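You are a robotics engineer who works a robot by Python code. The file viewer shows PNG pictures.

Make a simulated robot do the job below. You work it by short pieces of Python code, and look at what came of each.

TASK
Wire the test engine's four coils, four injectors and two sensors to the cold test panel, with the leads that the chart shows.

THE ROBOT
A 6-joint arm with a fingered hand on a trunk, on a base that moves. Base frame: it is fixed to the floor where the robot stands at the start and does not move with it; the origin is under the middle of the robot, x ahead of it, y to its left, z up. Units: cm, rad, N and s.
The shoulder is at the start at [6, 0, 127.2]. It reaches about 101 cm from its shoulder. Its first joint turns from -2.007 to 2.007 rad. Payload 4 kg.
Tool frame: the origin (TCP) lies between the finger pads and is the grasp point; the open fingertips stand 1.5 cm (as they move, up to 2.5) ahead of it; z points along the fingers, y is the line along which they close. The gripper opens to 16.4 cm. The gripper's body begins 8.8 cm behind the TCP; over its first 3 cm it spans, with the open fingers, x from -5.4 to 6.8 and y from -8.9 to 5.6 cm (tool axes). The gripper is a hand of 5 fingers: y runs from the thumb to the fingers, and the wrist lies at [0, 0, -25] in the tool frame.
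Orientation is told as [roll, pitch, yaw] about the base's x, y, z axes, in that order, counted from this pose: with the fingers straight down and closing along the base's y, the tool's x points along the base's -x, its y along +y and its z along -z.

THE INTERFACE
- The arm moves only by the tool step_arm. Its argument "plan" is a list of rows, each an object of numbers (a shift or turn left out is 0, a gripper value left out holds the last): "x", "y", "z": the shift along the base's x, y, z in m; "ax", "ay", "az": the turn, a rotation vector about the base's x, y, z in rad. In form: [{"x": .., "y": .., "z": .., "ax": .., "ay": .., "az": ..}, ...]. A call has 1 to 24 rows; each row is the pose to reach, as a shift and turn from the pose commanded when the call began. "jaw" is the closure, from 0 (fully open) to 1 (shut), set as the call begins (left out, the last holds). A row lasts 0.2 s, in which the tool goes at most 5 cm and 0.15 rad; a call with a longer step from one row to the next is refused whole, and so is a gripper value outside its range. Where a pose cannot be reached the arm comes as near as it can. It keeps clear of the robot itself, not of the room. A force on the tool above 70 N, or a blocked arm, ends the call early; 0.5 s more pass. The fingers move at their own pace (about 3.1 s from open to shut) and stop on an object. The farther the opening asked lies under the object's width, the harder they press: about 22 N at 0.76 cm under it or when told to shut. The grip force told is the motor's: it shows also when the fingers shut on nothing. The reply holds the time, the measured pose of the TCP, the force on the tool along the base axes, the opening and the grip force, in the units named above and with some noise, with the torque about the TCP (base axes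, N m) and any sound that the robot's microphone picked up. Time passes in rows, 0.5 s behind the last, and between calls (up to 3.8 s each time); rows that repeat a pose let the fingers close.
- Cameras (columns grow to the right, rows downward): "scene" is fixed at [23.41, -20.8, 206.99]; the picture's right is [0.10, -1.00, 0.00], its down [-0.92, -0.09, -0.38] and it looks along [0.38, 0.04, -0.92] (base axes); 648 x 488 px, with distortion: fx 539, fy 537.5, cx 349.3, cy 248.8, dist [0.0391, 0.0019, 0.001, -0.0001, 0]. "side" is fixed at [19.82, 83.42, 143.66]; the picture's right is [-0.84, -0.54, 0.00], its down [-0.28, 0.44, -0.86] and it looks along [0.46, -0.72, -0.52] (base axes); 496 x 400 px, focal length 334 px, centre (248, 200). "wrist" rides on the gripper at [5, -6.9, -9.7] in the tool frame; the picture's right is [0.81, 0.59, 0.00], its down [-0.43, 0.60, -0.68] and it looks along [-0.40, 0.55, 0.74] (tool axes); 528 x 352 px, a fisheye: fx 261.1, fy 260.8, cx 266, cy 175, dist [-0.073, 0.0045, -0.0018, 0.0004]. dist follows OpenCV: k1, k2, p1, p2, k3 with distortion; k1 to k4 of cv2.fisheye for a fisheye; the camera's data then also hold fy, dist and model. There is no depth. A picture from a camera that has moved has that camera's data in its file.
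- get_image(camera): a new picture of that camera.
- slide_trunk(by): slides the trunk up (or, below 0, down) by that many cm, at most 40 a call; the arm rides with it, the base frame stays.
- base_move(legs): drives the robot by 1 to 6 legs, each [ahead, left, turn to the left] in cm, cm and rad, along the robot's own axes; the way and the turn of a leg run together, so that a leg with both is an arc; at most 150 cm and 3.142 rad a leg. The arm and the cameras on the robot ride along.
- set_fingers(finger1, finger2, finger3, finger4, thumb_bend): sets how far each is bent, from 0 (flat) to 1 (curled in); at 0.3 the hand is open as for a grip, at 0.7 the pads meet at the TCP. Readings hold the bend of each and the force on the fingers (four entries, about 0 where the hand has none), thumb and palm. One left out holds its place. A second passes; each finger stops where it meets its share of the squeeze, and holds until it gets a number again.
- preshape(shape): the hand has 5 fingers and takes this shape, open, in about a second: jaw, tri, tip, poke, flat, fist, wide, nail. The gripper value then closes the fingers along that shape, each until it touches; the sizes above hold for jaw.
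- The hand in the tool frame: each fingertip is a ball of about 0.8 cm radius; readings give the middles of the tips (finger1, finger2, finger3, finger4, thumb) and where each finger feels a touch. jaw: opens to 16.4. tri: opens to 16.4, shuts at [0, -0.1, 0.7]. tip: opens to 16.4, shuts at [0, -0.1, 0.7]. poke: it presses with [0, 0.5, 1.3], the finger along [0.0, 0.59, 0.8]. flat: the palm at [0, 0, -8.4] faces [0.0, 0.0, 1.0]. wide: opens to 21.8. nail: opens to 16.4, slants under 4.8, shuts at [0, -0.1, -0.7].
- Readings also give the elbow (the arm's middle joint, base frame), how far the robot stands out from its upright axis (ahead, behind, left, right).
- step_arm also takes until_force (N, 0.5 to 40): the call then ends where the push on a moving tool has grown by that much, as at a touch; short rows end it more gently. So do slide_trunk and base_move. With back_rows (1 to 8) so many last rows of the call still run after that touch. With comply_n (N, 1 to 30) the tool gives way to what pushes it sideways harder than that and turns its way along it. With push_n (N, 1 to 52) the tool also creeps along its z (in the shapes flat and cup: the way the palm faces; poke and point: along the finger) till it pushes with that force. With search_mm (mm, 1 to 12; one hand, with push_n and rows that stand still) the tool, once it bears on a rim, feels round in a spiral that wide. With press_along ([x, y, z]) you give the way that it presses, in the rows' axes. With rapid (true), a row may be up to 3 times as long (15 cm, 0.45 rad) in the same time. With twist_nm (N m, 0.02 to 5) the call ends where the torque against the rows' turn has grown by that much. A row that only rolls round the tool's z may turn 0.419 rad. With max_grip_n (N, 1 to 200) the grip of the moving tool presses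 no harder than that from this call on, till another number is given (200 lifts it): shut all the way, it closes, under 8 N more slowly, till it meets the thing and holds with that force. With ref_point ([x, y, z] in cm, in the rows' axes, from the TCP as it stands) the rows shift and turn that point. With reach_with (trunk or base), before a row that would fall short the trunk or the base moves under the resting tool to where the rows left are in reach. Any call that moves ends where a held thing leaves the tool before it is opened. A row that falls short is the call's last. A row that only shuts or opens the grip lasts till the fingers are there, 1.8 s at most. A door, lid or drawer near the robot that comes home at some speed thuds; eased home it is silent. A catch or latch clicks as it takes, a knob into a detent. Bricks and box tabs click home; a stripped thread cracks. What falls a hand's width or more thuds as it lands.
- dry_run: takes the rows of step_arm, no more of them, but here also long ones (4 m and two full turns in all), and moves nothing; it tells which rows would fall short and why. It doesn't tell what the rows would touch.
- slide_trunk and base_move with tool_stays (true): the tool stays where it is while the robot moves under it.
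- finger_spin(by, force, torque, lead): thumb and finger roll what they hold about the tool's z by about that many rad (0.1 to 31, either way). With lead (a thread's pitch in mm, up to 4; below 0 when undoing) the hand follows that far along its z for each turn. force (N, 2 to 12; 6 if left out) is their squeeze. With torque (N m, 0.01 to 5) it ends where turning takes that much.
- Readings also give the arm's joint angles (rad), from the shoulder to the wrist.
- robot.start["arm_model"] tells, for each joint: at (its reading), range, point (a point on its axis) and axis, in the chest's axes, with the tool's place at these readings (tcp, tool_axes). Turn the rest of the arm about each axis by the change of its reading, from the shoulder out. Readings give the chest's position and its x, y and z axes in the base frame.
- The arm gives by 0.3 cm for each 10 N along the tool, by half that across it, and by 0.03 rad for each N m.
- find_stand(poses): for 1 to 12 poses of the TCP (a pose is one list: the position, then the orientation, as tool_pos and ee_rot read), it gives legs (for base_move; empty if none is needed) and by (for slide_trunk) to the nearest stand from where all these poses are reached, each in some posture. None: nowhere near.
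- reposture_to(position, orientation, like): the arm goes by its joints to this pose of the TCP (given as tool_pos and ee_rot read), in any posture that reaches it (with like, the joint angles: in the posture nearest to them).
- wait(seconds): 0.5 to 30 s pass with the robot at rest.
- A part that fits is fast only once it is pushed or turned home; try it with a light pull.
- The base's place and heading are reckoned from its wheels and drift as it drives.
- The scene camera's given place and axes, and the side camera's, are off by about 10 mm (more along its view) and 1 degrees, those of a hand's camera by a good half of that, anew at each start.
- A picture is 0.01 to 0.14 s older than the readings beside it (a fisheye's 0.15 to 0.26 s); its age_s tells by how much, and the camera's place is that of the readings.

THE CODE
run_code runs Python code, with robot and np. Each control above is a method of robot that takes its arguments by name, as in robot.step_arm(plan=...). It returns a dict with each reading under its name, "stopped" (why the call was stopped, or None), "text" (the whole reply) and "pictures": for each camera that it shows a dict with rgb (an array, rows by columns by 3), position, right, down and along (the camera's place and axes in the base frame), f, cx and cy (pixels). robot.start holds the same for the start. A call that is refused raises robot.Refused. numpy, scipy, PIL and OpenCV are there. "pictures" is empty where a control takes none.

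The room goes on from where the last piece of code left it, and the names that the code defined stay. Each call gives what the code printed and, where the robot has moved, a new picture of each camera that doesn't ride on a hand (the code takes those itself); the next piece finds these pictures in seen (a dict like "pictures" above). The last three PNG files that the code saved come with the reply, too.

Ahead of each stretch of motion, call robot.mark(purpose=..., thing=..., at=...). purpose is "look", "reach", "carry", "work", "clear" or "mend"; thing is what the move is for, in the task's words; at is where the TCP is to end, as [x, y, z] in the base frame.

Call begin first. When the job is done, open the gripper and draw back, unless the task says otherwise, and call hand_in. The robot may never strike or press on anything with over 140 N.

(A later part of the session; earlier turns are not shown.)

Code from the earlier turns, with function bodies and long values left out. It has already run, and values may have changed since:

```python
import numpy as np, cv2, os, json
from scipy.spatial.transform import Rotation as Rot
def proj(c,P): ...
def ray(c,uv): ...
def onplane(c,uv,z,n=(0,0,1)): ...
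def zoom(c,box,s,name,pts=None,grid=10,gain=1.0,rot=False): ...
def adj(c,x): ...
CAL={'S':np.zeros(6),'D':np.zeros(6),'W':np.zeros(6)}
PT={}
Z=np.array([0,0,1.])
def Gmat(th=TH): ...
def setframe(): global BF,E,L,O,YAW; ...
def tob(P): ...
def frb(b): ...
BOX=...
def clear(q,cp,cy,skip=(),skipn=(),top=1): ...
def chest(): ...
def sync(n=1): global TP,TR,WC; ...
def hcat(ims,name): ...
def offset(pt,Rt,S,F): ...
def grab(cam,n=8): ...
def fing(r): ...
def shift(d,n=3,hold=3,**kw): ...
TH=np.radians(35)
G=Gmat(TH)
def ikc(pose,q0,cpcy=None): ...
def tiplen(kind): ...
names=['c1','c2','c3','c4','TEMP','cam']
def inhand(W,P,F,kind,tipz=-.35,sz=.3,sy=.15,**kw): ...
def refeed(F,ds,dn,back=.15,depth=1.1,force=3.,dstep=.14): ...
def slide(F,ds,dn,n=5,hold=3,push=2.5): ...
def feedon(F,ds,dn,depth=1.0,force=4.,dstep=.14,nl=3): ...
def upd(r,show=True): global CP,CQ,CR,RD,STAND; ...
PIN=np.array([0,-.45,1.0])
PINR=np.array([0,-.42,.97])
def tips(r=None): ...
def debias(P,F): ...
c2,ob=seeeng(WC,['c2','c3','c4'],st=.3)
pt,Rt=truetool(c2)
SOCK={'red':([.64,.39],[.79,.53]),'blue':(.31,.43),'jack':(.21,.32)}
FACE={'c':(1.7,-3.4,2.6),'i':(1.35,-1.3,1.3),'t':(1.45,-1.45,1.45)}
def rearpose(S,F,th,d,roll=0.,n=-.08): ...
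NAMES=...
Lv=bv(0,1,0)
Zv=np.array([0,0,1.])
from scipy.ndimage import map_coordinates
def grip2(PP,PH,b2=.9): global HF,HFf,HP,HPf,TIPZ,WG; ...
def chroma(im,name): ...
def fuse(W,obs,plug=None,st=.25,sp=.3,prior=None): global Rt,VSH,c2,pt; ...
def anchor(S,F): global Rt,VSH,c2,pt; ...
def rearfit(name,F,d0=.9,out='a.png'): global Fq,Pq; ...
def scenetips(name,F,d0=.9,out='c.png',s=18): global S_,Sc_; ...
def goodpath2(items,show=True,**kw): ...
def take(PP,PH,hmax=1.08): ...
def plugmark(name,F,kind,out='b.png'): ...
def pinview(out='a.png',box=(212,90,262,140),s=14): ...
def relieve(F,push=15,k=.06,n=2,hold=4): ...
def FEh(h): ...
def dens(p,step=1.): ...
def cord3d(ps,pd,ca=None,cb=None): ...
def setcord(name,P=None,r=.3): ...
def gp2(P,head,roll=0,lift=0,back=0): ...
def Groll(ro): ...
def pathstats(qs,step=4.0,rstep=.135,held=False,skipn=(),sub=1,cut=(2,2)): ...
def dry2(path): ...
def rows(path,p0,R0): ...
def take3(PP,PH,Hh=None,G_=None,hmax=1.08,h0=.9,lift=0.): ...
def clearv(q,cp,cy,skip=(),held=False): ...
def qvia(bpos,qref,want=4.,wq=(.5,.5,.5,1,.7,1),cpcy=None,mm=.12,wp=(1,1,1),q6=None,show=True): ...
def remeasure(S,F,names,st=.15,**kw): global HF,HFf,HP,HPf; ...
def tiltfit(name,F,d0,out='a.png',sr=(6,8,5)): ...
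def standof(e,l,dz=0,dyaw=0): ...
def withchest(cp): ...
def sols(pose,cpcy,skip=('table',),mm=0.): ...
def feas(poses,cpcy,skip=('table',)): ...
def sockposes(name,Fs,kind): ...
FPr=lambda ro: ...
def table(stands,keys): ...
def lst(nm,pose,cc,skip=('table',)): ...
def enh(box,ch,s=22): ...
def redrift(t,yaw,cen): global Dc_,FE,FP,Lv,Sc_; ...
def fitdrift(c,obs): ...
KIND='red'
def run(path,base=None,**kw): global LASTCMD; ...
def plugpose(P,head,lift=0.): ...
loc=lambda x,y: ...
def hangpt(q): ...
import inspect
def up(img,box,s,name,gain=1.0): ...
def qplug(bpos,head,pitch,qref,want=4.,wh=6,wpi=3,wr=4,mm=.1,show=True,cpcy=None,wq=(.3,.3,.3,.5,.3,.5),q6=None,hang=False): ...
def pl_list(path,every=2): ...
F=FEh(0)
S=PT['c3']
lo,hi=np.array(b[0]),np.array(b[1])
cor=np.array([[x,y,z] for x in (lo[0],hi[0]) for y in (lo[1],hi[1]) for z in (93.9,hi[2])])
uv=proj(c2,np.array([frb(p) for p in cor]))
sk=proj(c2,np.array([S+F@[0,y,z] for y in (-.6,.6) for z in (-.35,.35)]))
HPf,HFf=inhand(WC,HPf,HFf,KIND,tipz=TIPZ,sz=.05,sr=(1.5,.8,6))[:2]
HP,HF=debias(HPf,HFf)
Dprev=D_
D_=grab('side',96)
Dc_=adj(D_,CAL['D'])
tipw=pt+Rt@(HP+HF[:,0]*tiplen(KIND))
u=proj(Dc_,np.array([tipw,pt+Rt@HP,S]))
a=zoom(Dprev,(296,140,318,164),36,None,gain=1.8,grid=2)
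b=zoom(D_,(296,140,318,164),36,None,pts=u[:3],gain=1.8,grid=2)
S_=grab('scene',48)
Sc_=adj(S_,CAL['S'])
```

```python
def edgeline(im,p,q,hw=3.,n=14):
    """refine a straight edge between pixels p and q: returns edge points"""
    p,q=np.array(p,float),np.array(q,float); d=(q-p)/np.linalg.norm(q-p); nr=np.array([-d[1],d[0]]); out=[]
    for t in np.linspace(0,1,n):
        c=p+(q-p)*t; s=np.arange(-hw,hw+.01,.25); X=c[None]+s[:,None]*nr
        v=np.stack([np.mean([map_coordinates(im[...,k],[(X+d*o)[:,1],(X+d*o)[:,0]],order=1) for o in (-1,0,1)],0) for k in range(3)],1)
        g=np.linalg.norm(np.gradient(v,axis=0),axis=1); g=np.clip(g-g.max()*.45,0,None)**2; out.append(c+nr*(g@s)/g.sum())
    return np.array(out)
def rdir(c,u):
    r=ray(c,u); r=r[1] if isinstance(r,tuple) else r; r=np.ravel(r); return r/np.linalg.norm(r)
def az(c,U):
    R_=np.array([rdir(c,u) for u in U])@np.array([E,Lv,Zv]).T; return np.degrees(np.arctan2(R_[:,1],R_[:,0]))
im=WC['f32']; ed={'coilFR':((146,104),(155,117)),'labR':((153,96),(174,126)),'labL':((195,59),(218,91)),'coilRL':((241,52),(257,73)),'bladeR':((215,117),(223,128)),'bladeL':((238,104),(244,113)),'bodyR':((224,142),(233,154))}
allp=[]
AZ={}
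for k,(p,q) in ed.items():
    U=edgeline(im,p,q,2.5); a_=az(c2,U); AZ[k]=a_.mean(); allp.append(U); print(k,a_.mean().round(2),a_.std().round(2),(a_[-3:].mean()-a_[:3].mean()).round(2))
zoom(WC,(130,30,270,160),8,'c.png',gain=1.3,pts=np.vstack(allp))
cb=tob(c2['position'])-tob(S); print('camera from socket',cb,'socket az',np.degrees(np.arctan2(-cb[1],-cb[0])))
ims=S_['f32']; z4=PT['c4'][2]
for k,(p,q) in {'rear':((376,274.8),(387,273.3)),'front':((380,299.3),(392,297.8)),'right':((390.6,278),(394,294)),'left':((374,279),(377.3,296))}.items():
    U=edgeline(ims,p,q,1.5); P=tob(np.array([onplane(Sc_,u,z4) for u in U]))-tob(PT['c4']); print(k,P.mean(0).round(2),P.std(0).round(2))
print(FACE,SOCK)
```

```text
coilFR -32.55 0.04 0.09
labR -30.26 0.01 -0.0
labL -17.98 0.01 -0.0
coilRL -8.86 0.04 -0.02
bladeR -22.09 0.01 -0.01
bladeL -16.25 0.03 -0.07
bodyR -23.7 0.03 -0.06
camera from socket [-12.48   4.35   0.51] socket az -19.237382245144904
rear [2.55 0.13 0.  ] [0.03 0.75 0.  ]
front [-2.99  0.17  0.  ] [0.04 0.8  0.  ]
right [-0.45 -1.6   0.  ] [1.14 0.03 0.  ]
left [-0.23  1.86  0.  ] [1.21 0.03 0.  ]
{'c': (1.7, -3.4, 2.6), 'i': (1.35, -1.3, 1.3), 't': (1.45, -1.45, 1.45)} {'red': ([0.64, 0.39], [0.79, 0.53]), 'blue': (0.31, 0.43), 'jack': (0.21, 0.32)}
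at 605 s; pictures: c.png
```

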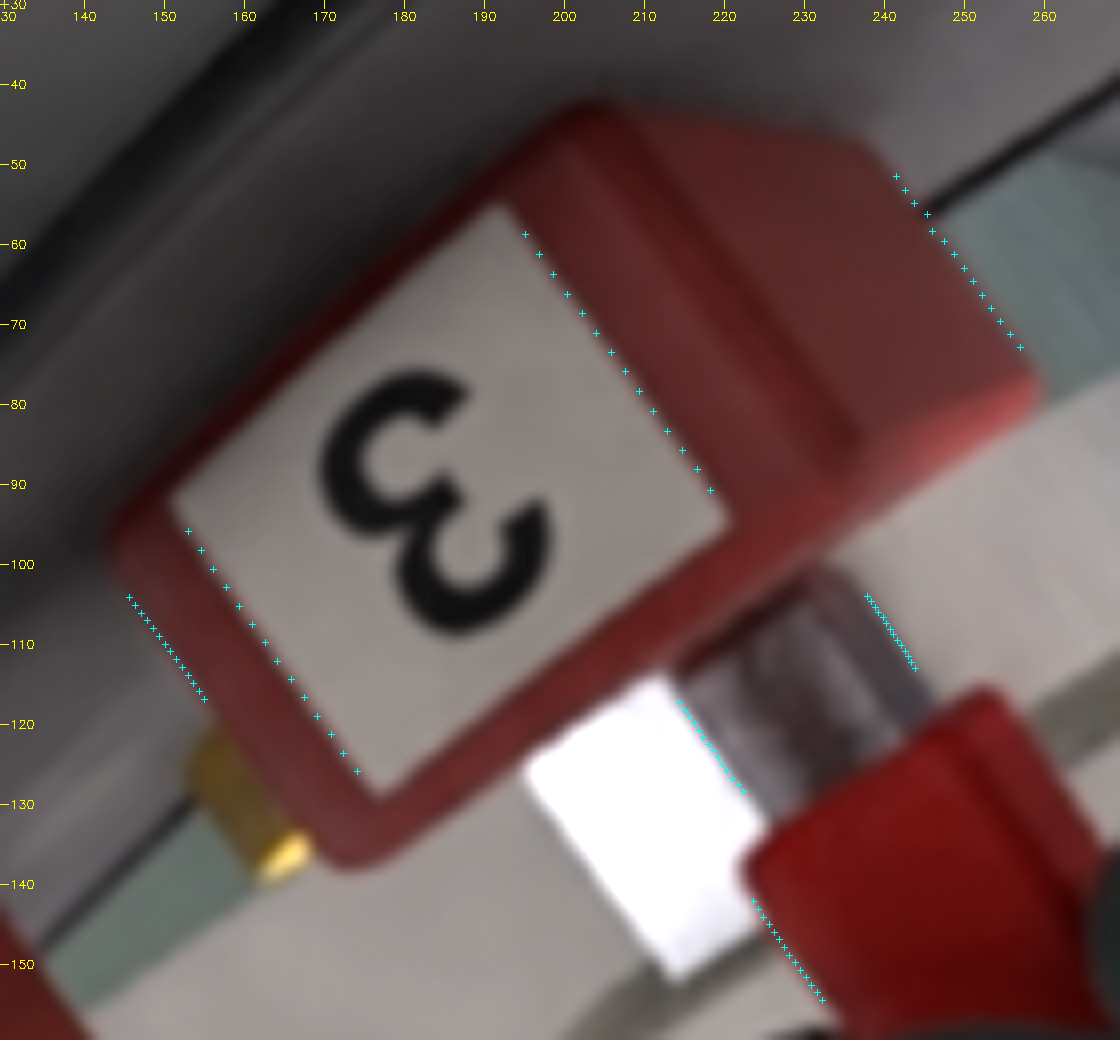

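```python
r=refeed(F,.15,-.08,back=.25,depth=1.2,force=4.5); sync(8); fuse(WC,{},st=.1)
HPf,HFf=inhand(WC,HPf,HFf,KIND,tipz=TIPZ,sz=.05,sr=(1.5,.8,6))[:2]; HP,HF=debias(HPf,HFf); offset(pt,Rt,S,F); pinview('a.png',(190,75,280,165),10)
```

```text
t=606.8 q [-1.15  1.36  2.04  1.   -1.38  0.23] stop: stopped in row 6: the force on the tool changed by as much as was asked; th ['touch: [[0.96, -0.12, 0.38], -, -, [-0.94, 0.08, 0.34], -]']
   bend 0.68 0.69 f1 [ 1.47 -0.14  0.64] f4 [-1.41 -0.06  0.7 ] forces [8.4, 0.0, 0.1, 8.4, 0.0, 0.0] F bench [-0.2  0.4  2.2]
   moved [-0.06  0.09 -0.23]
   fused view shift [-0.05 -0.21  0.15] sd [0.1 0.1 0.1] res []
in hand: shift [ 0.12  0.1  -0.17] roll,pitch,yaw [ 4.6 19.3  0.1] sd [0.01, 0.01, 0.04, 0.9, 0.66, 0.36] cost 48 co [-0.01, 0.01] tips [[-0.55, 1.37, -0.25], [-0.65, -1.5, 0.05]]
tip from socket (along,side,down) [-0.2  -0.   -0.18] angles [2.  5.3 0.2]
at 607 s; pictures: scene, side, a.png
```

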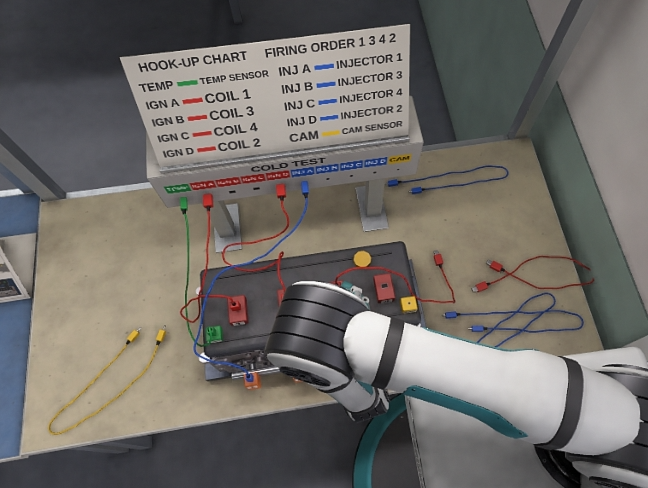

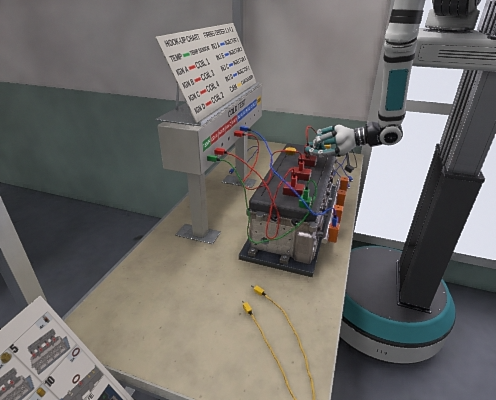

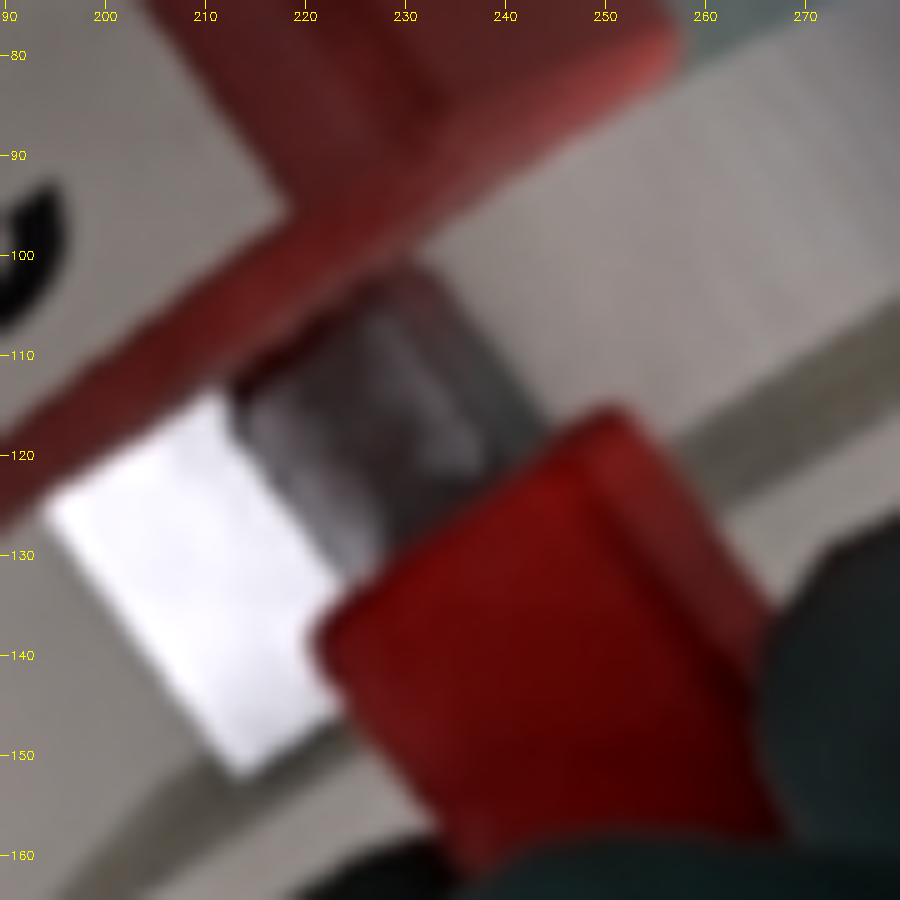

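```python
sync(24); fuse(WC,{},st=.1); im=WC['f32']; allp=[]; AZ0=dict(AZ)
ed={'coilFR':((144.5,104),(153.5,117)),'labR':((151.5,96),(172.5,126)),'labL':((193,59),(216,91)),'coilRL':((239,52),(255,73)),'bladeR':((214,118),(222,129)),'bladeL':((236,105),(242,113)),'bodyR':((223,143),(232,155)),'bodyL':((255,119),(263,131))}
for k,(p,q) in ed.items():
    U=edgeline(im,p,q,2.5); a_=az(c2,U); AZ[k]=a_.mean(); allp.append(U); print(k,a_.mean().round(2),a_.std().round(2),(a_[-3:].mean()-a_[:3].mean()).round(2), 'change %.2f'%(AZ[k]-AZ0.get(k,np.nan)))
zoom(WC,(190,80,280,170),11,'c.png',gain=1.5)
D_=grab('side',96); Dc_=adj(D_,CAL['D'])
a=zoom(Dprev,(296,140,318,164),36,None,gain=1.8,grid=2); b=zoom(D_,(296,140,318,164),36,None,gain=1.8,grid=2); hcat([a,b],'b.png')
r=upd(robot.wait(seconds=1.)); print(r['text'][:700]); print(np.array(r.get('mean force',r['wrist_force']))@np.array([E,Lv,Zv]).T)
```

```text
fused view shift [-0.05 -0.21  0.15] sd [0.1 0.1 0.1] res []
coilFR -32.92 0.01 -0.01 change -0.37
labR -30.68 0.01 -0.03 change -0.42
labL -18.59 0.01 0.0 change -0.61
coilRL -9.34 0.03 -0.01 change -0.48
bladeR -22.52 0.01 0.02 change -0.43
bladeL -16.72 0.04 0.09 change -0.47
bodyR -24.0 0.01 0.01 change -0.31
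bodyL -15.08 0.02 0.05 change nan
t=607.8 q [-1.15  1.36  2.04  1.   -1.38  0.23] stop:  ['touch: [[1.05, -0.06, 0.32], -, -, [-0.93, -0.06, 0.37], -]']
clock: 607.8
tool_pos: [59.56, -15.86, 100.21]
ee_rot: [1.246, -0.006, -1.256]
wrist_force: [-1.0, -0.6, 1.9]
mean force: [-0.45, -0.02, 1.91]
ft_torque: [0.02, 0.0, 0.04]
grip_width: 4.17
grip_force: 8.5
shape: fingers
bend: [0.68, 0.86, 0.85, 0.69, 1.0]
finger forces: [8.5, 0.0, 0.0, 8.4, 0.0, 0.0]
fingertips: [[1.47, -0.14, 0.34], [0.44, -1.3, -2.45], [-0.54, -1.09, -2.41], [-1.41, -0.06, 0.4], [0.0, 2.92, -4.26]]
touch: [[1.05, -0.06, 0.32], -, -, [-0.93, -0.06, 0.37], -]
joint angles: [-1.147, 1.363, 0.0, 2.035, 1.004, -1.379, 0.225]
elbow: [37.97, -16.79, 148.28]
trunk travel left (down, up): [-97.7, 1.3]
robot x, y, heading: [25.74, -53.19, 0.227]
stands out: [43.3, 33.0, 40.4, 32.1]

[-0.44  0.09  1.91]
at 608 s; pictures: scene, side, c.png, b.png
```

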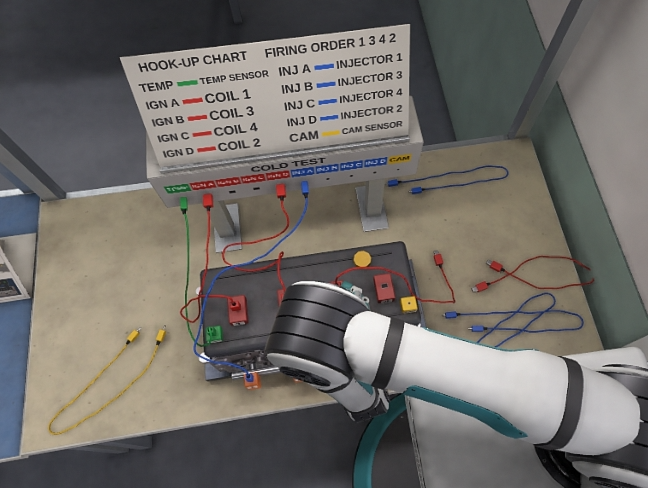

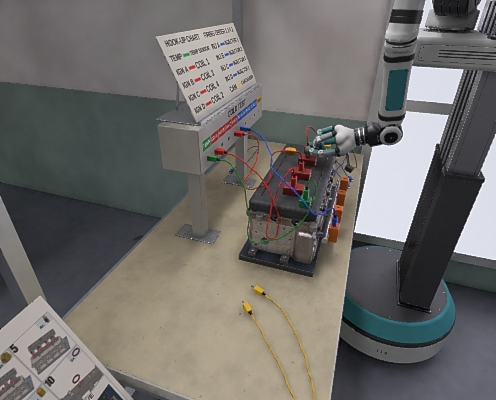

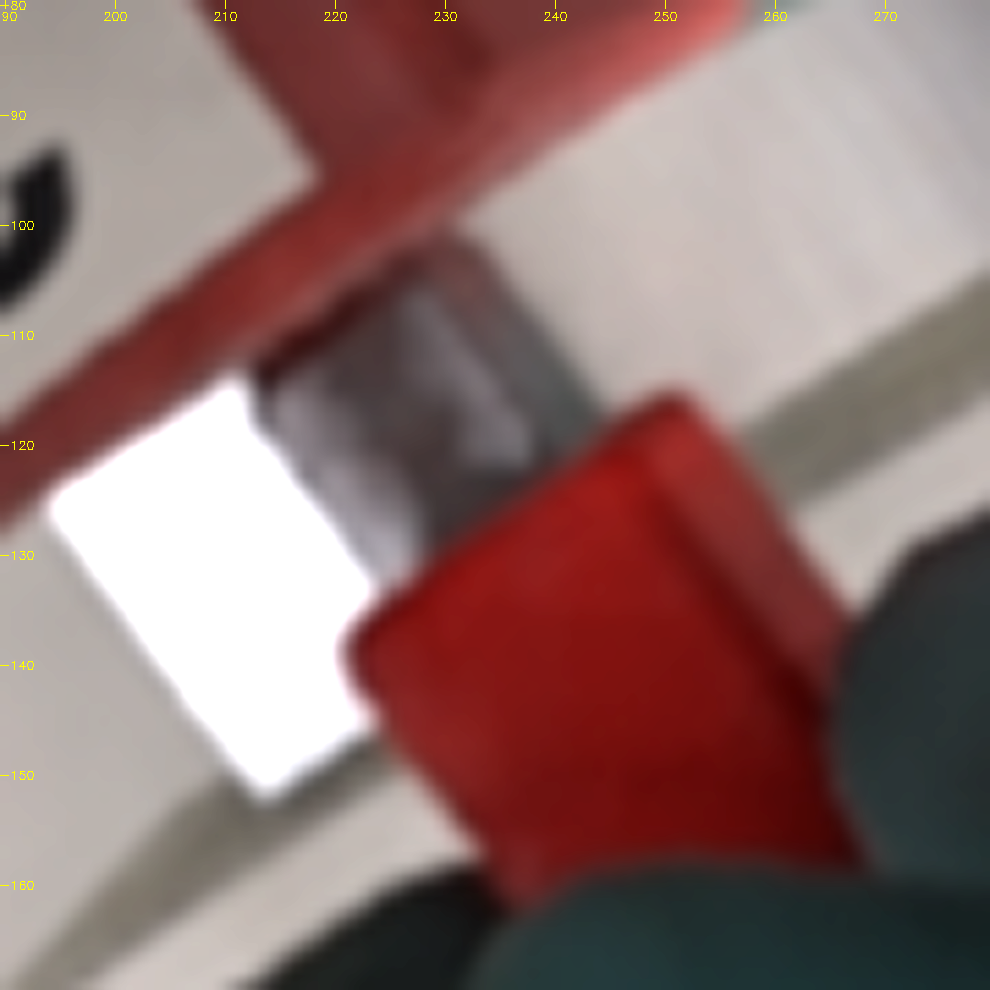

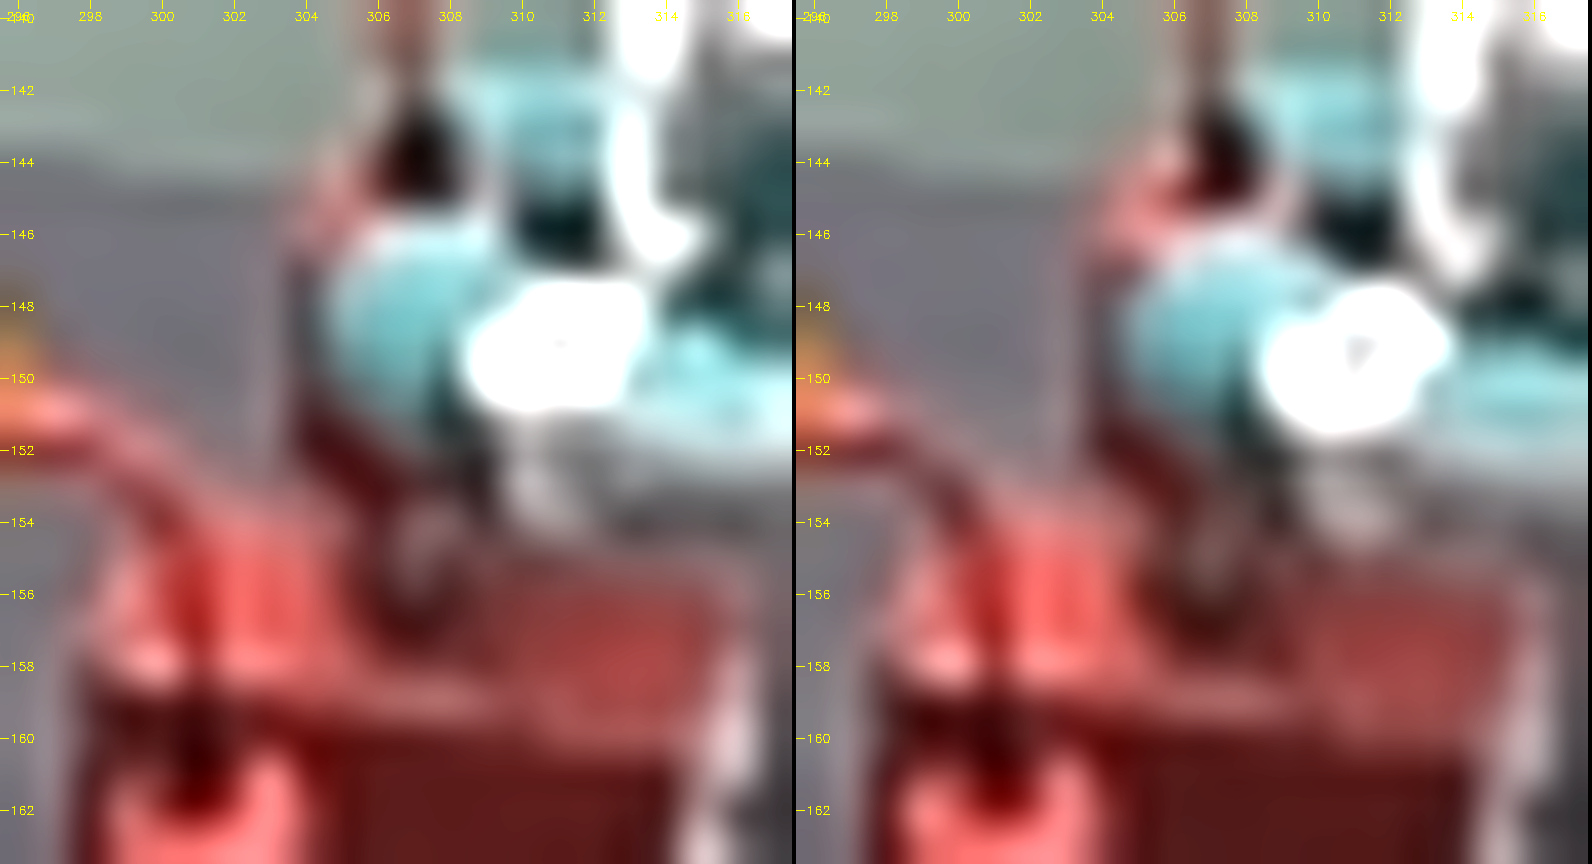

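```python
r=slide(F,.28,.12,n=7,hold=3,push=2.); sync(12); fuse(WC,{},st=.1)
HPf,HFf=inhand(WC,HPf,HFf,KIND,tipz=TIPZ,sz=.05,sr=(1.5,.8,6))[:2]; HP,HF=debias(HPf,HFf); offset(pt,Rt,S,F); pinview('a.png',(190,75,280,165),10)
```

```text
t=610.2 q [-1.15  1.36  2.03  1.   -1.37  0.22] stop:  ['touch: [[1.07, -0.11, 0.43], -, -, [-1.0, 0.0, 0.42], -]']
   bend 0.68 0.68 f1 [ 1.47 -0.14  0.64] f4 [-1.41 -0.06  0.7 ] forces [8.3, 0.0, 0.1, 8.8, 0.1, 0.0] F bench [-0.6 -0.2  1.7]
   moved [-0.01  0.25  0.1 ]
   fused view shift [-0.05 -0.21  0.15] sd [0.1 0.1 0.1] res []
in hand: shift [ 0.15  0.06 -0.24] roll,pitch,yaw [ 2.6 20.7 -2.7] sd [0.01, 0.01, 0.04, 0.94, 0.65, 0.39] cost 46 co [-0.32, -0.22] tips [[-0.67, 1.38, -0.18], [-0.62, -1.5, 0.05]]
tip from socket (along,side,down) [-0.17  0.07 -0.2 ] angles [ 0.6  6.7 -2.9]
at 610 s; pictures: scene, side, a.png
```

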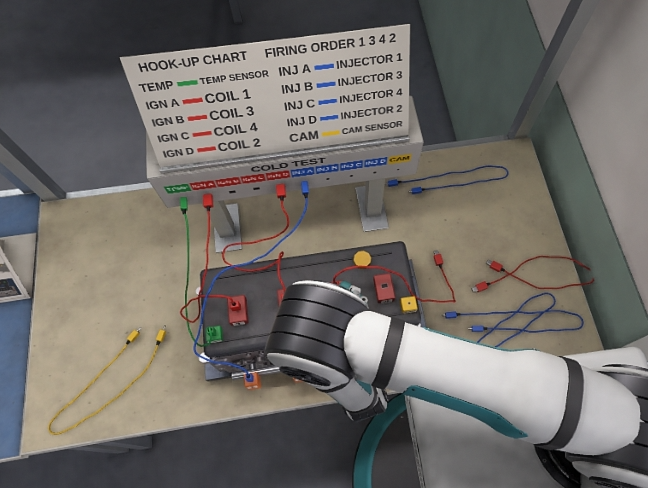

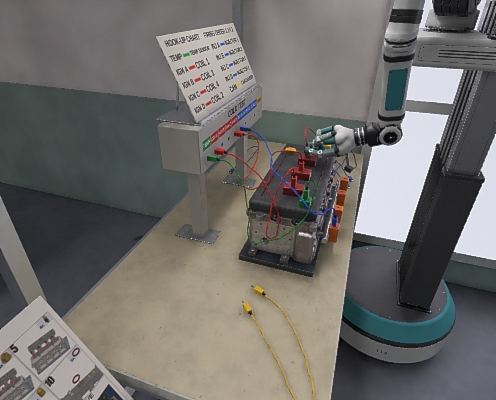

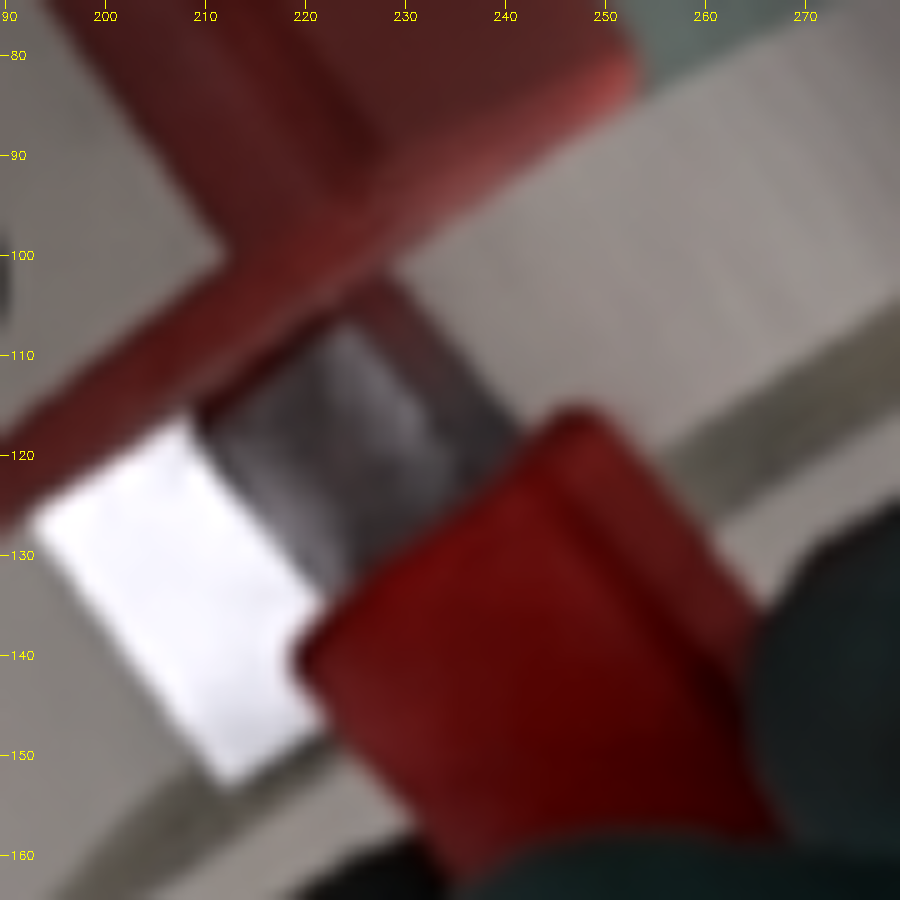

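```python
t_=tips(); ax_=(t_[0]-t_[1]); ax_/=np.linalg.norm(ax_); print('tips line in G',G.T@ax_)
w=Rt@ax_; print('tips line in socket frame',F.T@w,'turn about axis %.1f deg'%np.degrees(np.arctan2((F.T@w)[2],(F.T@w)[1])))
w=Rt@G[:,1]; print('G side in socket frame',F.T@w,'turn %.1f'%np.degrees(np.arctan2((F.T@w)[2],(F.T@w)[1])))
w=Rt@HF[:,1]; print('HF side in socket frame',F.T@w,'turn %.1f'%np.degrees(np.arctan2((F.T@w)[2],(F.T@w)[1])))
```

```text
tips line in G [ 0.01  1.   -0.03]
tips line in socket frame [ 0.03  0.99 -0.1 ] turn about axis -5.8 deg
G side in socket frame [ 0.01  1.   -0.07] turn -4.2
HF side in socket frame [0.05 1.   0.01] turn 0.4
at 610 s; pictures: none, as the robot has not moved
```

```python
def turnin(F,deg,ds=0.,dn=0.,n=5,hold=4,push=2.5):
    tip=TP+TR@(HP+HF[:,0]*tiplen(KIND)); path=[]; T0=TP.copy()
    for i in range(n):
        u=(i+1)/n; Rr=Rot.from_rotvec(F[:,0]*np.radians(deg)*u).as_matrix(); path.append((tip+Rr@(TP-tip)+F@[0,ds,dn]*u,Rr@TR))
    print('   end q',ikc(path[-1],CQ)); path+=[path[-1]]*hold
    r=upd(robot.step_arm(plan=rows(path,TP,TR),push_n=float(push),press_along=[float(v) for v in F[:,0]])); fing(r); sync(4); print('   moved',((TP-T0)@F).round(2)); return r
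r=turnin(F,4.6,-.17,-.12); sync(12); fuse(WC,{},st=.1)
HPf,HFf=inhand(WC,HPf,HFf,KIND,tipz=TIPZ,sz=.05,sr=(1.5,.8,6))[:2]; HP,HF=debias(HPf,HFf); offset(pt,Rt,S,F); pinview('a.png',(190,75,280,165),10)
```

```text
end q [-1.18  1.36  2.    1.12 -1.33  0.2 ]
t=612.2 q [-1.18  1.36  2.    1.11 -1.33  0.2 ] stop:  ['touch: [[0.99, -0.12, 0.38], -, -, [-0.9, -0.12, 0.38], -]']
   bend 0.68 0.68 f1 [ 1.47 -0.14  0.64] f4 [-1.44 -0.1   0.7 ] forces [7.2, 0.0, 0.0, 7.1, 0.0, 0.0] F bench [-0.7  0.1  1.5]
   moved [ 0.06 -0.14 -0.21]
   fused view shift [-0.05 -0.21  0.15] sd [0.1 0.1 0.1] res []
in hand: shift [ 0.17  0.11 -0.19] roll,pitch,yaw [ 3.4 21.1  0.4] sd [0.01, 0.02, 0.04, 0.96, 0.65, 0.39] cost 37 co [-0.11, -0.01] tips [[-0.59, 1.36, -0.24], [-0.67, -1.54, -0.01]]
tip from socket (along,side,down) [-0.1   0.09 -0.37] angles [5.4 7.2 0.8]
at 612 s; pictures: scene, side, a.png
```

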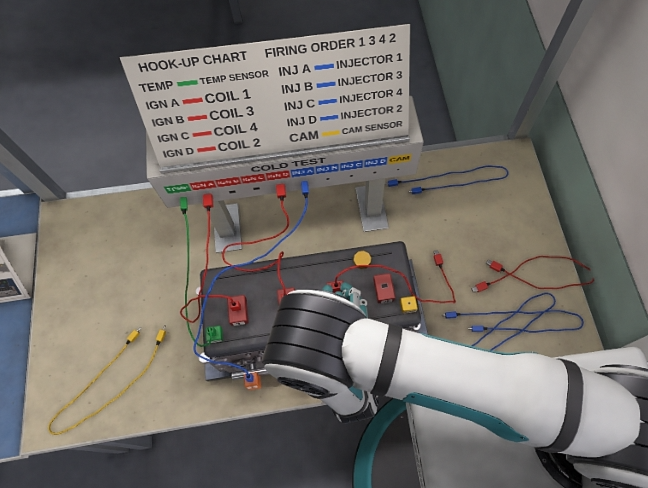

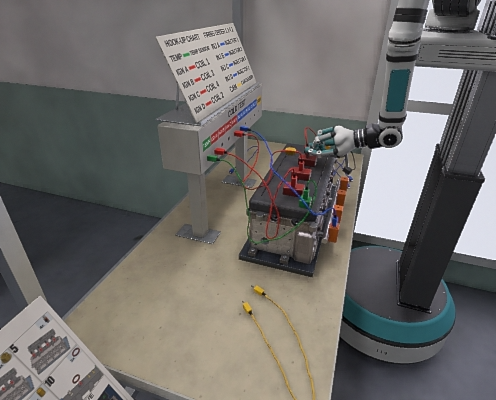

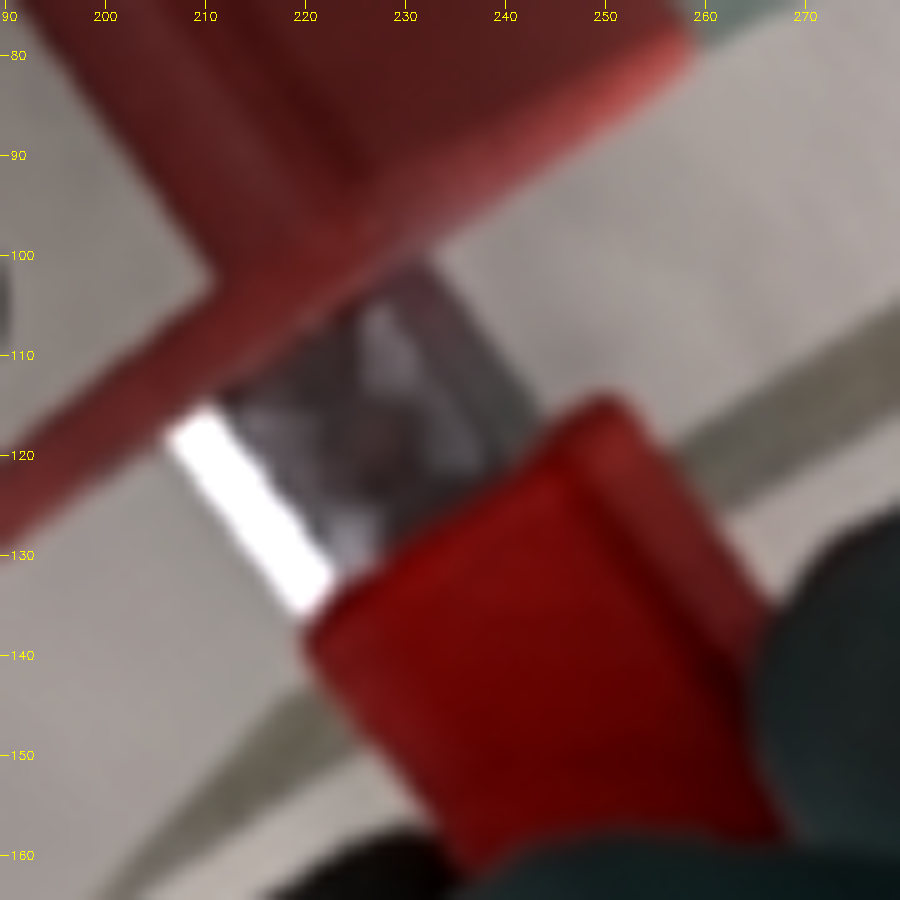

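```python
r=feedon(F,0,.05,1.0,4.); sync(12); fuse(WC,{},st=.1)
HPf,HFf=inhand(WC,HPf,HFf,KIND,tipz=TIPZ,sz=.05,sr=(1.5,.8,6))[:2]; HP,HF=debias(HPf,HFf); offset(pt,Rt,S,F); pinview('a.png',(190,75,280,165),10)
```

```text
t=613.7 q [-1.18  1.36  1.99  1.11 -1.33  0.2 ] stop: stopped in row 4: the force on the tool changed by as much as was asked; th ['touch: [[1.07, -0.1, 0.42], -, -, [-0.92, -0.1, 0.39], -]']
   bend 0.68 0.68 f1 [1.53 0.03 0.65] f4 [-1.44 -0.1   0.7 ] forces [8.5, 0.1, 0.0, 8.4, 0.0, 0.1] F bench [-1.   0.4  1.2]
   moved [0.31 0.04 0.09]
   fused view shift [-0.05 -0.21  0.15] sd [0.1 0.1 0.1] res []
in hand: shift [ 0.19  0.09 -0.22] roll,pitch,yaw [ 2.1 21.7  1.6] sd [0.01, 0.01, 0.04, 0.95, 0.64, 0.39] cost 43 co [-0.28, -0.47] tips [[-0.76, 1.46, -0.14], [-0.72, -1.51, -0.03]]
tip from socket (along,side,down) [ 0.24  0.17 -0.34] angles [3.9 7.9 1.7]
at 614 s; pictures: scene, side, a.png
```

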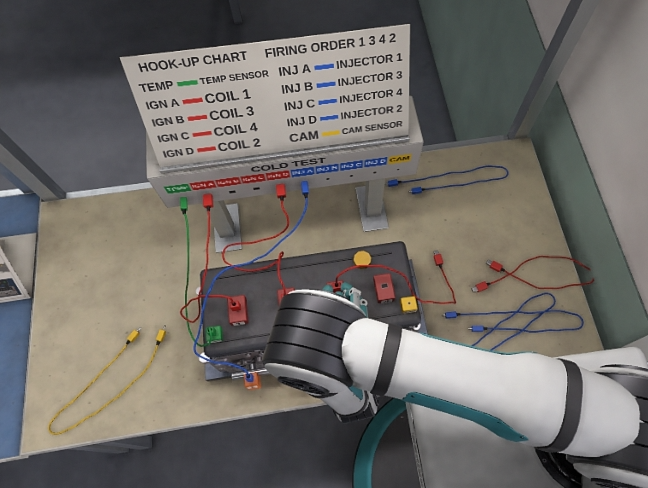

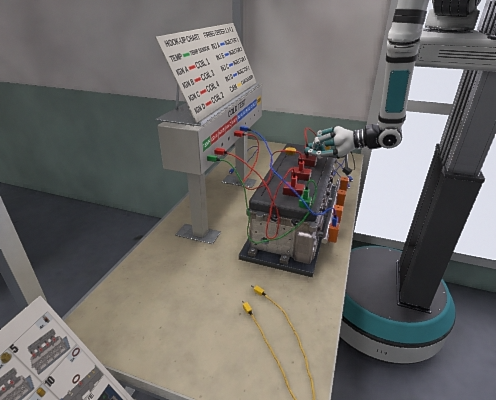

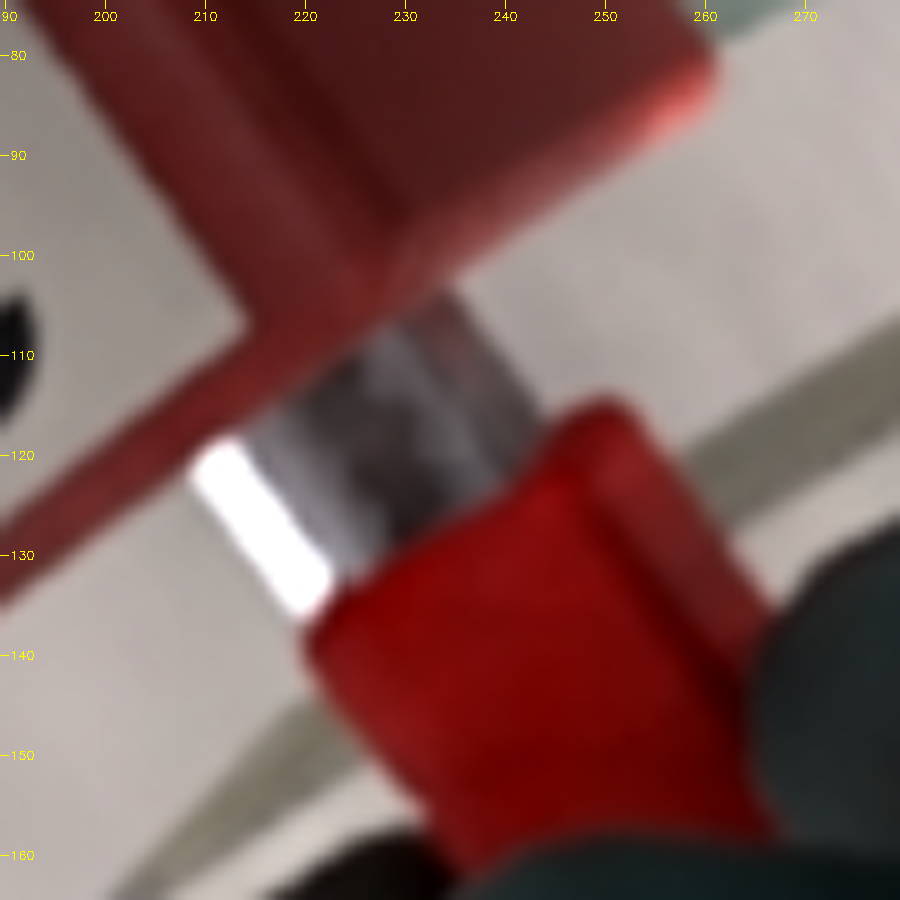

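```python
r=shift(F[:,0]*.95-F[:,1]*.05,4,2); sync(12); fuse(WC,{},st=.1)
HPf,HFf=inhand(WC,HPf,HFf,KIND,tipz=TIPZ,sz=.05,sr=(1.5,.8,6))[:2]; HP,HF=debias(HPf,HFf); offset(pt,Rt,S,F); pinview('a.png',(190,75,280,165),10); print(clear(CQ,*chest(),top=4))
```

```text
t=615.0 q [-1.18  1.39  1.97  1.11 -1.34  0.2 ] stop:  ['touch: [[1.02, 0.15, 0.2], -, -, [-0.9, 0.13, 0.39], -]']
   bend 0.69 0.69 f1 [1.48 0.2  0.64] f4 [-1.36 -0.02  0.67] forces [7.8, 0.0, 0.0, 7.2, 0.0, 0.1] F bench [-1.2  0.4  4.5]
   bench [-23.84  -5.84  98.84]
   fused view shift [-0.05 -0.21  0.15] sd [0.1 0.1 0.1] res []
in hand: shift [-0.16  0.06 -0.01] roll,pitch,yaw [ 0.6 20.2  3.1] sd [0.01, 0.02, 0.04, 0.95, 0.6, 0.44] cost 54 co [-0.73, -0.26] tips [[-0.5, 1.45, -0.12], [-0.43, -1.4, -0.14]]
tip from socket (along,side,down) [ 0.78  0.06 -0.18] angles [2.3 6.3 2.9]
[(0.7, 'c3', 'f4tip'), (2.8, 'engine', 'thpip'), (3.9, 'c2', 'f1pip'), (4.5, 'c4', 'f4pip')]
at 615 s; pictures: scene, side, a.png
```

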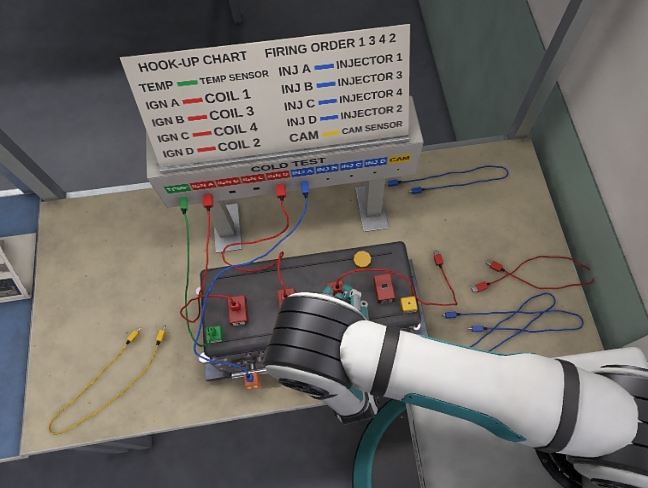

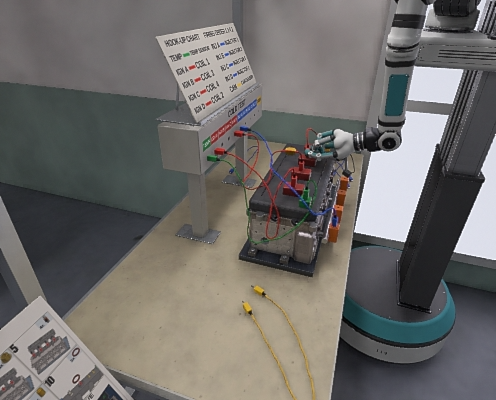

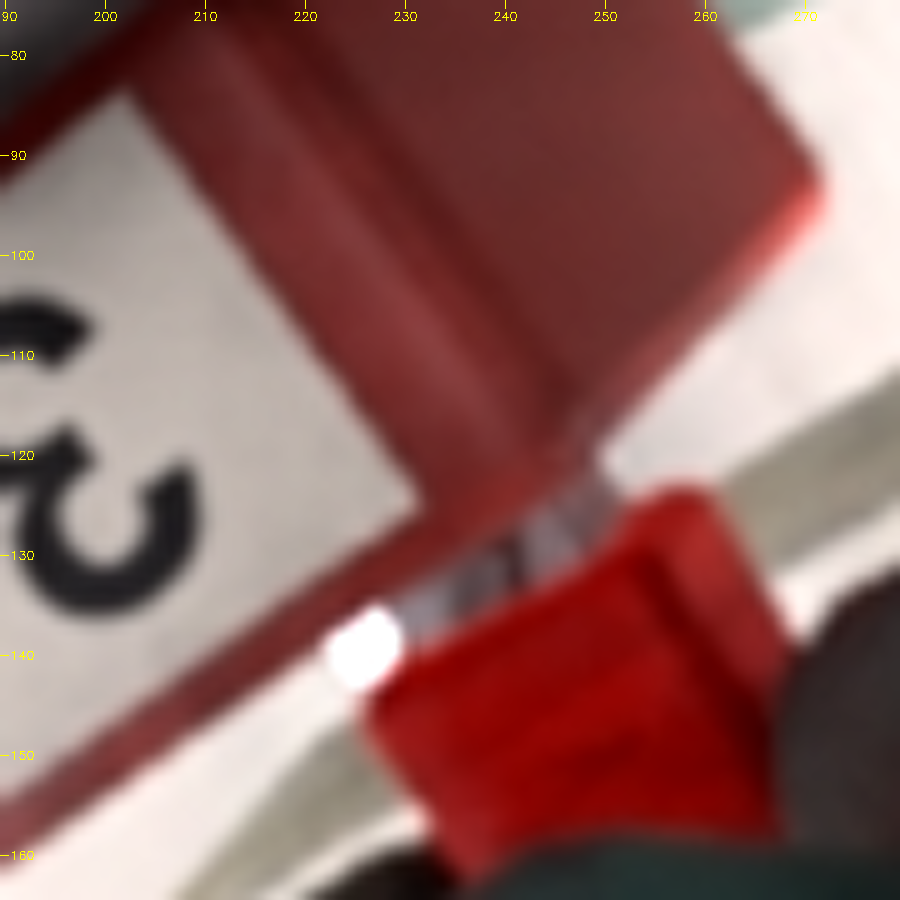

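```python
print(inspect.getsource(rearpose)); print(NAMES)
for th in (50,60,70):
    g=rearpose(S,F,th,4.1); q=ikc(g,CQ); print(th,q,clear(q,*chest(),top=3), np.degrees(Rot.from_matrix(g[1]@TR.T).magnitude()))
```

```text
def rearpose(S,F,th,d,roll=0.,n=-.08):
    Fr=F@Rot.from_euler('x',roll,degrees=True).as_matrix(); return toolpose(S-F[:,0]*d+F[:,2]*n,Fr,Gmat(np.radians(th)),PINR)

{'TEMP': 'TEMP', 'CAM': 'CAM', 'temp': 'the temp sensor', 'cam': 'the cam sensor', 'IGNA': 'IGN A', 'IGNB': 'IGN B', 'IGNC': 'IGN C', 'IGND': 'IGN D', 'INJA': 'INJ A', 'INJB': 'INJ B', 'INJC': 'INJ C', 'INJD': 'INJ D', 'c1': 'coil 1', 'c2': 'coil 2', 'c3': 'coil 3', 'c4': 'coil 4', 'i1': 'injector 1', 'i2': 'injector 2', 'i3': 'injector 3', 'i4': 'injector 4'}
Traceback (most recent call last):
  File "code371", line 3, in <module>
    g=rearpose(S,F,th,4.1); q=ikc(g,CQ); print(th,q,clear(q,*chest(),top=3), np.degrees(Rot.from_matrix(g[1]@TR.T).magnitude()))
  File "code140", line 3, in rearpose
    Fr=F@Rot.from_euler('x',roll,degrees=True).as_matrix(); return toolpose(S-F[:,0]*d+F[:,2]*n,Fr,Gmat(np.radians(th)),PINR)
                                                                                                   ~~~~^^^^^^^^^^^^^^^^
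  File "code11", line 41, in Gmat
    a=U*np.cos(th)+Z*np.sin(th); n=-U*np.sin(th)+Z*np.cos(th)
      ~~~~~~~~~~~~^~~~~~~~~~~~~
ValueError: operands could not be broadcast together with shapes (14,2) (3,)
at 615 s; pictures: none, as the robot has not moved
```

```python
print(G,Z,PIN,PINR)
# which globals do the helpers rely on, among the short names I reuse?
import dis
use={}
for k,v in list(globals().items()):
    if callable(v) and hasattr(v,'__code__') and v.__code__.co_filename.startswith('code'):
        def names(co):
            s={i.argval for i in dis.get_instructions(co) if i.opname=='LOAD_GLOBAL'}
            for c in co.co_consts:
                if hasattr(c,'co_code'): s|=names(c)
            return s
        for n in names(v.__code__):
            if n in globals() and not callable(globals()[n]) and not inspect.ismodule(globals()[n]): use.setdefault(n,[]).append(k)
for n in sorted(use):
    if len(n)<=3: print(n,type(globals()[n]).__name__,getattr(globals()[n],'shape',''),use[n][:7])
```

```text
[[ 0.    1.    0.  ]
 [-0.82  0.    0.57]
 [ 0.57  0.    0.82]] [0. 0. 1.] [ 0.   -0.45  1.  ] [ 0.   -0.42  0.97]
AA ndarray (6, 3) ['fk']
AP ndarray (6, 3) ['fk']
AQ ndarray (6,) ['fk']
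BF ndarray (3, 3) ['tob', 'frb', 'fing', 'localize', 'seepanel', 'see']
BOX dict  ['clear', 'rawclear', 'mkboxes', 'opt2', 'opt3', 'addplug', 'chestbox']
CAL dict  ['camoftool', 'plugfit', 'wc', 'vcam', 'scenetips', 'redrift']
CP ndarray (3,) ['sync']
CQ ndarray (6,) ['upd', 'check', 'fixpath', 'plan', 'listclear', 'goodpath', 'pinned']
CR ndarray (3, 3) ['sync']
CUR int  ['addview']
DIM dict  ['fitflat', 'plugfit', 'fit6', 'drawfit', 'dvec', 'flattest', 'tiplen']
D_ dict  ['redrift']
Dc dict  ['T2']
Dc_ dict  ['locate', 'cord3d']
E ndarray (3,) ['setframe', 'az', 'gapnow', 'Fr', 'emouth', 'sockshape', 'fitsock']
FI list  ['tips']
FP ndarray (3, 3) ['gapnow', 'FPr']
FR ndarray (3, 3) ['Fr']
Fq ndarray (3, 3) ['torear', 'rearfit']
G ndarray (3, 3) ['toolpose', 'inhand', 'nomhold', 'grip', 'Groll', 'qvia']
HF ndarray (3, 3) ['holdpose', 'offset', 'showaim', 'sph2', 'grip', 'plugmask', 'f']
HFf ndarray (3, 3) ['grip2', 'remeasure', 'plugpose']
HN list  ['hs', 'spheres', 'sethand', 'fn', 'hookhand', 'buildhand', '_bh']
HP ndarray (3,) ['holdpose', 'offset', 'showaim', 'sph2', 'grip', 'plugmask', 'f']
HPf ndarray (3,) ['grip2', 'remeasure', 'plugpose']
HS ndarray (32, 4) ['hs', 'spheres', 'sethand', 'fn', 'hookhand', 'buildhand', '_bh']
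HS0 ndarray (32, 4) ['sethand']
JI list  ['upd']
L ndarray (3,) ['setframe', 'mouth', 'emouth', 'sockshape', 'fitsock', 'redrift']
LIM ndarray (6, 2) ['margin']
LOG list  ['upd']
Lv ndarray (3,) ['az', 'prof', 'holeuv', 'fuse', 'anchor', 'qvia', 'qplug']
O ndarray (3,) ['setframe', 'tob', 'frb']
OBS list  ['addview']
PAN list  ['setframe']
PHY dict  ['tiplen', 'flatfit', 'insock', 'nomhold', 'torear', 'grip2', 'rearfit']
PIN ndarray (3,) ['toolpose', 'grasp_pose', 'inhand', 'nomhold', 'grip', 'gp2']
PL dict  ['redrift']
PT dict  ['setframe', 'mkboxes', 'mouth', 'localize', 'gapnow', 'addplug', 'emouth']
Pq ndarray (3,) ['torear', 'rearfit']
Ps ndarray (3,) ['at', 'tip4']
R0 ndarray (3, 3) ['hx', 'f3']
RD dict  ['tips', 'chest', 'sync', 'home', 'relieve']
Rt ndarray (3, 3) ['gapnow', 'feed', 'insock', 'lineup', 'torear', 'qof', 'anchor']
S ndarray (3,) ['qof']
S_ dict  ['scenetips', 'redrift']
Sc dict  ['T2']
Sc_ dict  ['locate', 'sp_', 'prof', 'scenetips', 'cord3d']
TP ndarray (3,) ['sync', 'run', 'fixpath', 'line', 'descend', 'rel', 'shift']
TP0 ndarray (3,) ['fk']
TR ndarray (3, 3) ['sync', 'run', 'fixpath', 'line', 'descend', 'rel', 'feed']
TR0 ndarray (3, 3) ['fk']
U ndarray (14, 2) ['Gmat']
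V ndarray (3,) ['Gmat']
VSH ndarray (3,) ['see', 'fuse', 'anchor']
VST dict  ['addview']
W0 dict  ['camoftool']
WC dict  ['sync', 'plugfit', 'descend', 'gapnow', 'grip', 'torear', 'pullcheck']
X2 ndarray (3,) ['loc']
XG float  ['grasp_pose', 'grip', 'take', 'gp2', 'take3']
YAW float64 () ['bh', 'plugfit', 'flatfit', 'locate', 'FEh', 'standof']
Z ndarray (3,) ['Gmat', 'mouth', 'options', 'sockshape']
ZT float  ['opt_hook', 'mkboxes', 'opt2', 'opt3', 'grasp_pose', 'plugfit', 'descend']
Zv ndarray (3,) ['az', 'hx', 'f3', 'bestopt', 'fuse', 'take', 'take3']
_sg ndarray (8, 3) ['rbox']
a_ ndarray (14,) ['f3']
c0 ndarray (3,) ['cpt']
c1_ ndarray (3,) ['cpt']
c2 dict  ['gapnow', 'see', 'torear', 'rearfit', 'plugmark', 'remeasure', 'tiltfit']
cb ndarray (3,) ['table']
cp ndarray (3,) ['opt2', 'opt3']
cy float64 () ['opt2', 'opt3']
hs_ float64 () ['at']
im ndarray (352, 528, 3) ['prof', 'enh']
ob dict  ['see']
p0 int  ['hx', 'f3']
pt ndarray (3,) ['gapnow', 'feed', 'insock', 'lineup', 'torear', 'qof', 'anchor']
rt ndarray (3,) ['tip4', 'hx', 'f3']
t4 ndarray (3,) ['tip4']
ux ndarray (3,) ['loc']
uy ndarray (3,) ['loc']
v3 ndarray (3,) ['f3']
at 615 s; pictures: none, as the robot has not moved
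```

```python
U=np.array([0,-1.,0]); print(np.abs(Gmat()-G).max())
_U0=U.copy()
def Gmat(th=TH):
    a=_U0*np.cos(th)+np.array([0,0,1.])*np.sin(th); n=-_U0*np.sin(th)+np.array([0,0,1.])*np.cos(th)
    return np.column_stack([a,[1.,0,0],n])
print(np.abs(Gmat()-G).max())
for th in (50,60,70):
    g=rearpose(S,F,th,4.1); q=ikc(g,CQ); print(th,q,clear(q,*chest(),top=3), np.degrees(Rot.from_matrix(g[1]@TR.T).magnitude()))
```

```text
0.04208503897461224
0.0
50 [-0.95  0.98  2.19  0.92 -0.71  0.04] [(3.2, 'c3', 'f4tip'), (5.3, 'Pc2', 'f1pip'), (5.7, 'engine', 'f4tip')] 31.45106416313944
60 [-0.87  0.91  2.17  0.94 -0.49 -0.1 ] [(3.2, 'c3', 'f4tip'), (5.2, 'Pc2', 'f1pip'), (5.8, 'engine', 'f1tip')] 41.4504018996069
70 [-0.79  0.87  2.12  1.17 -0.26 -0.41] [(3.2, 'c3', 'f4tip'), (5.2, 'Pc2', 'f1pip'), (5.8, 'engine', 'f4tip')] 51.44998837695986
at 615 s; pictures: none, as the robot has not moved
```

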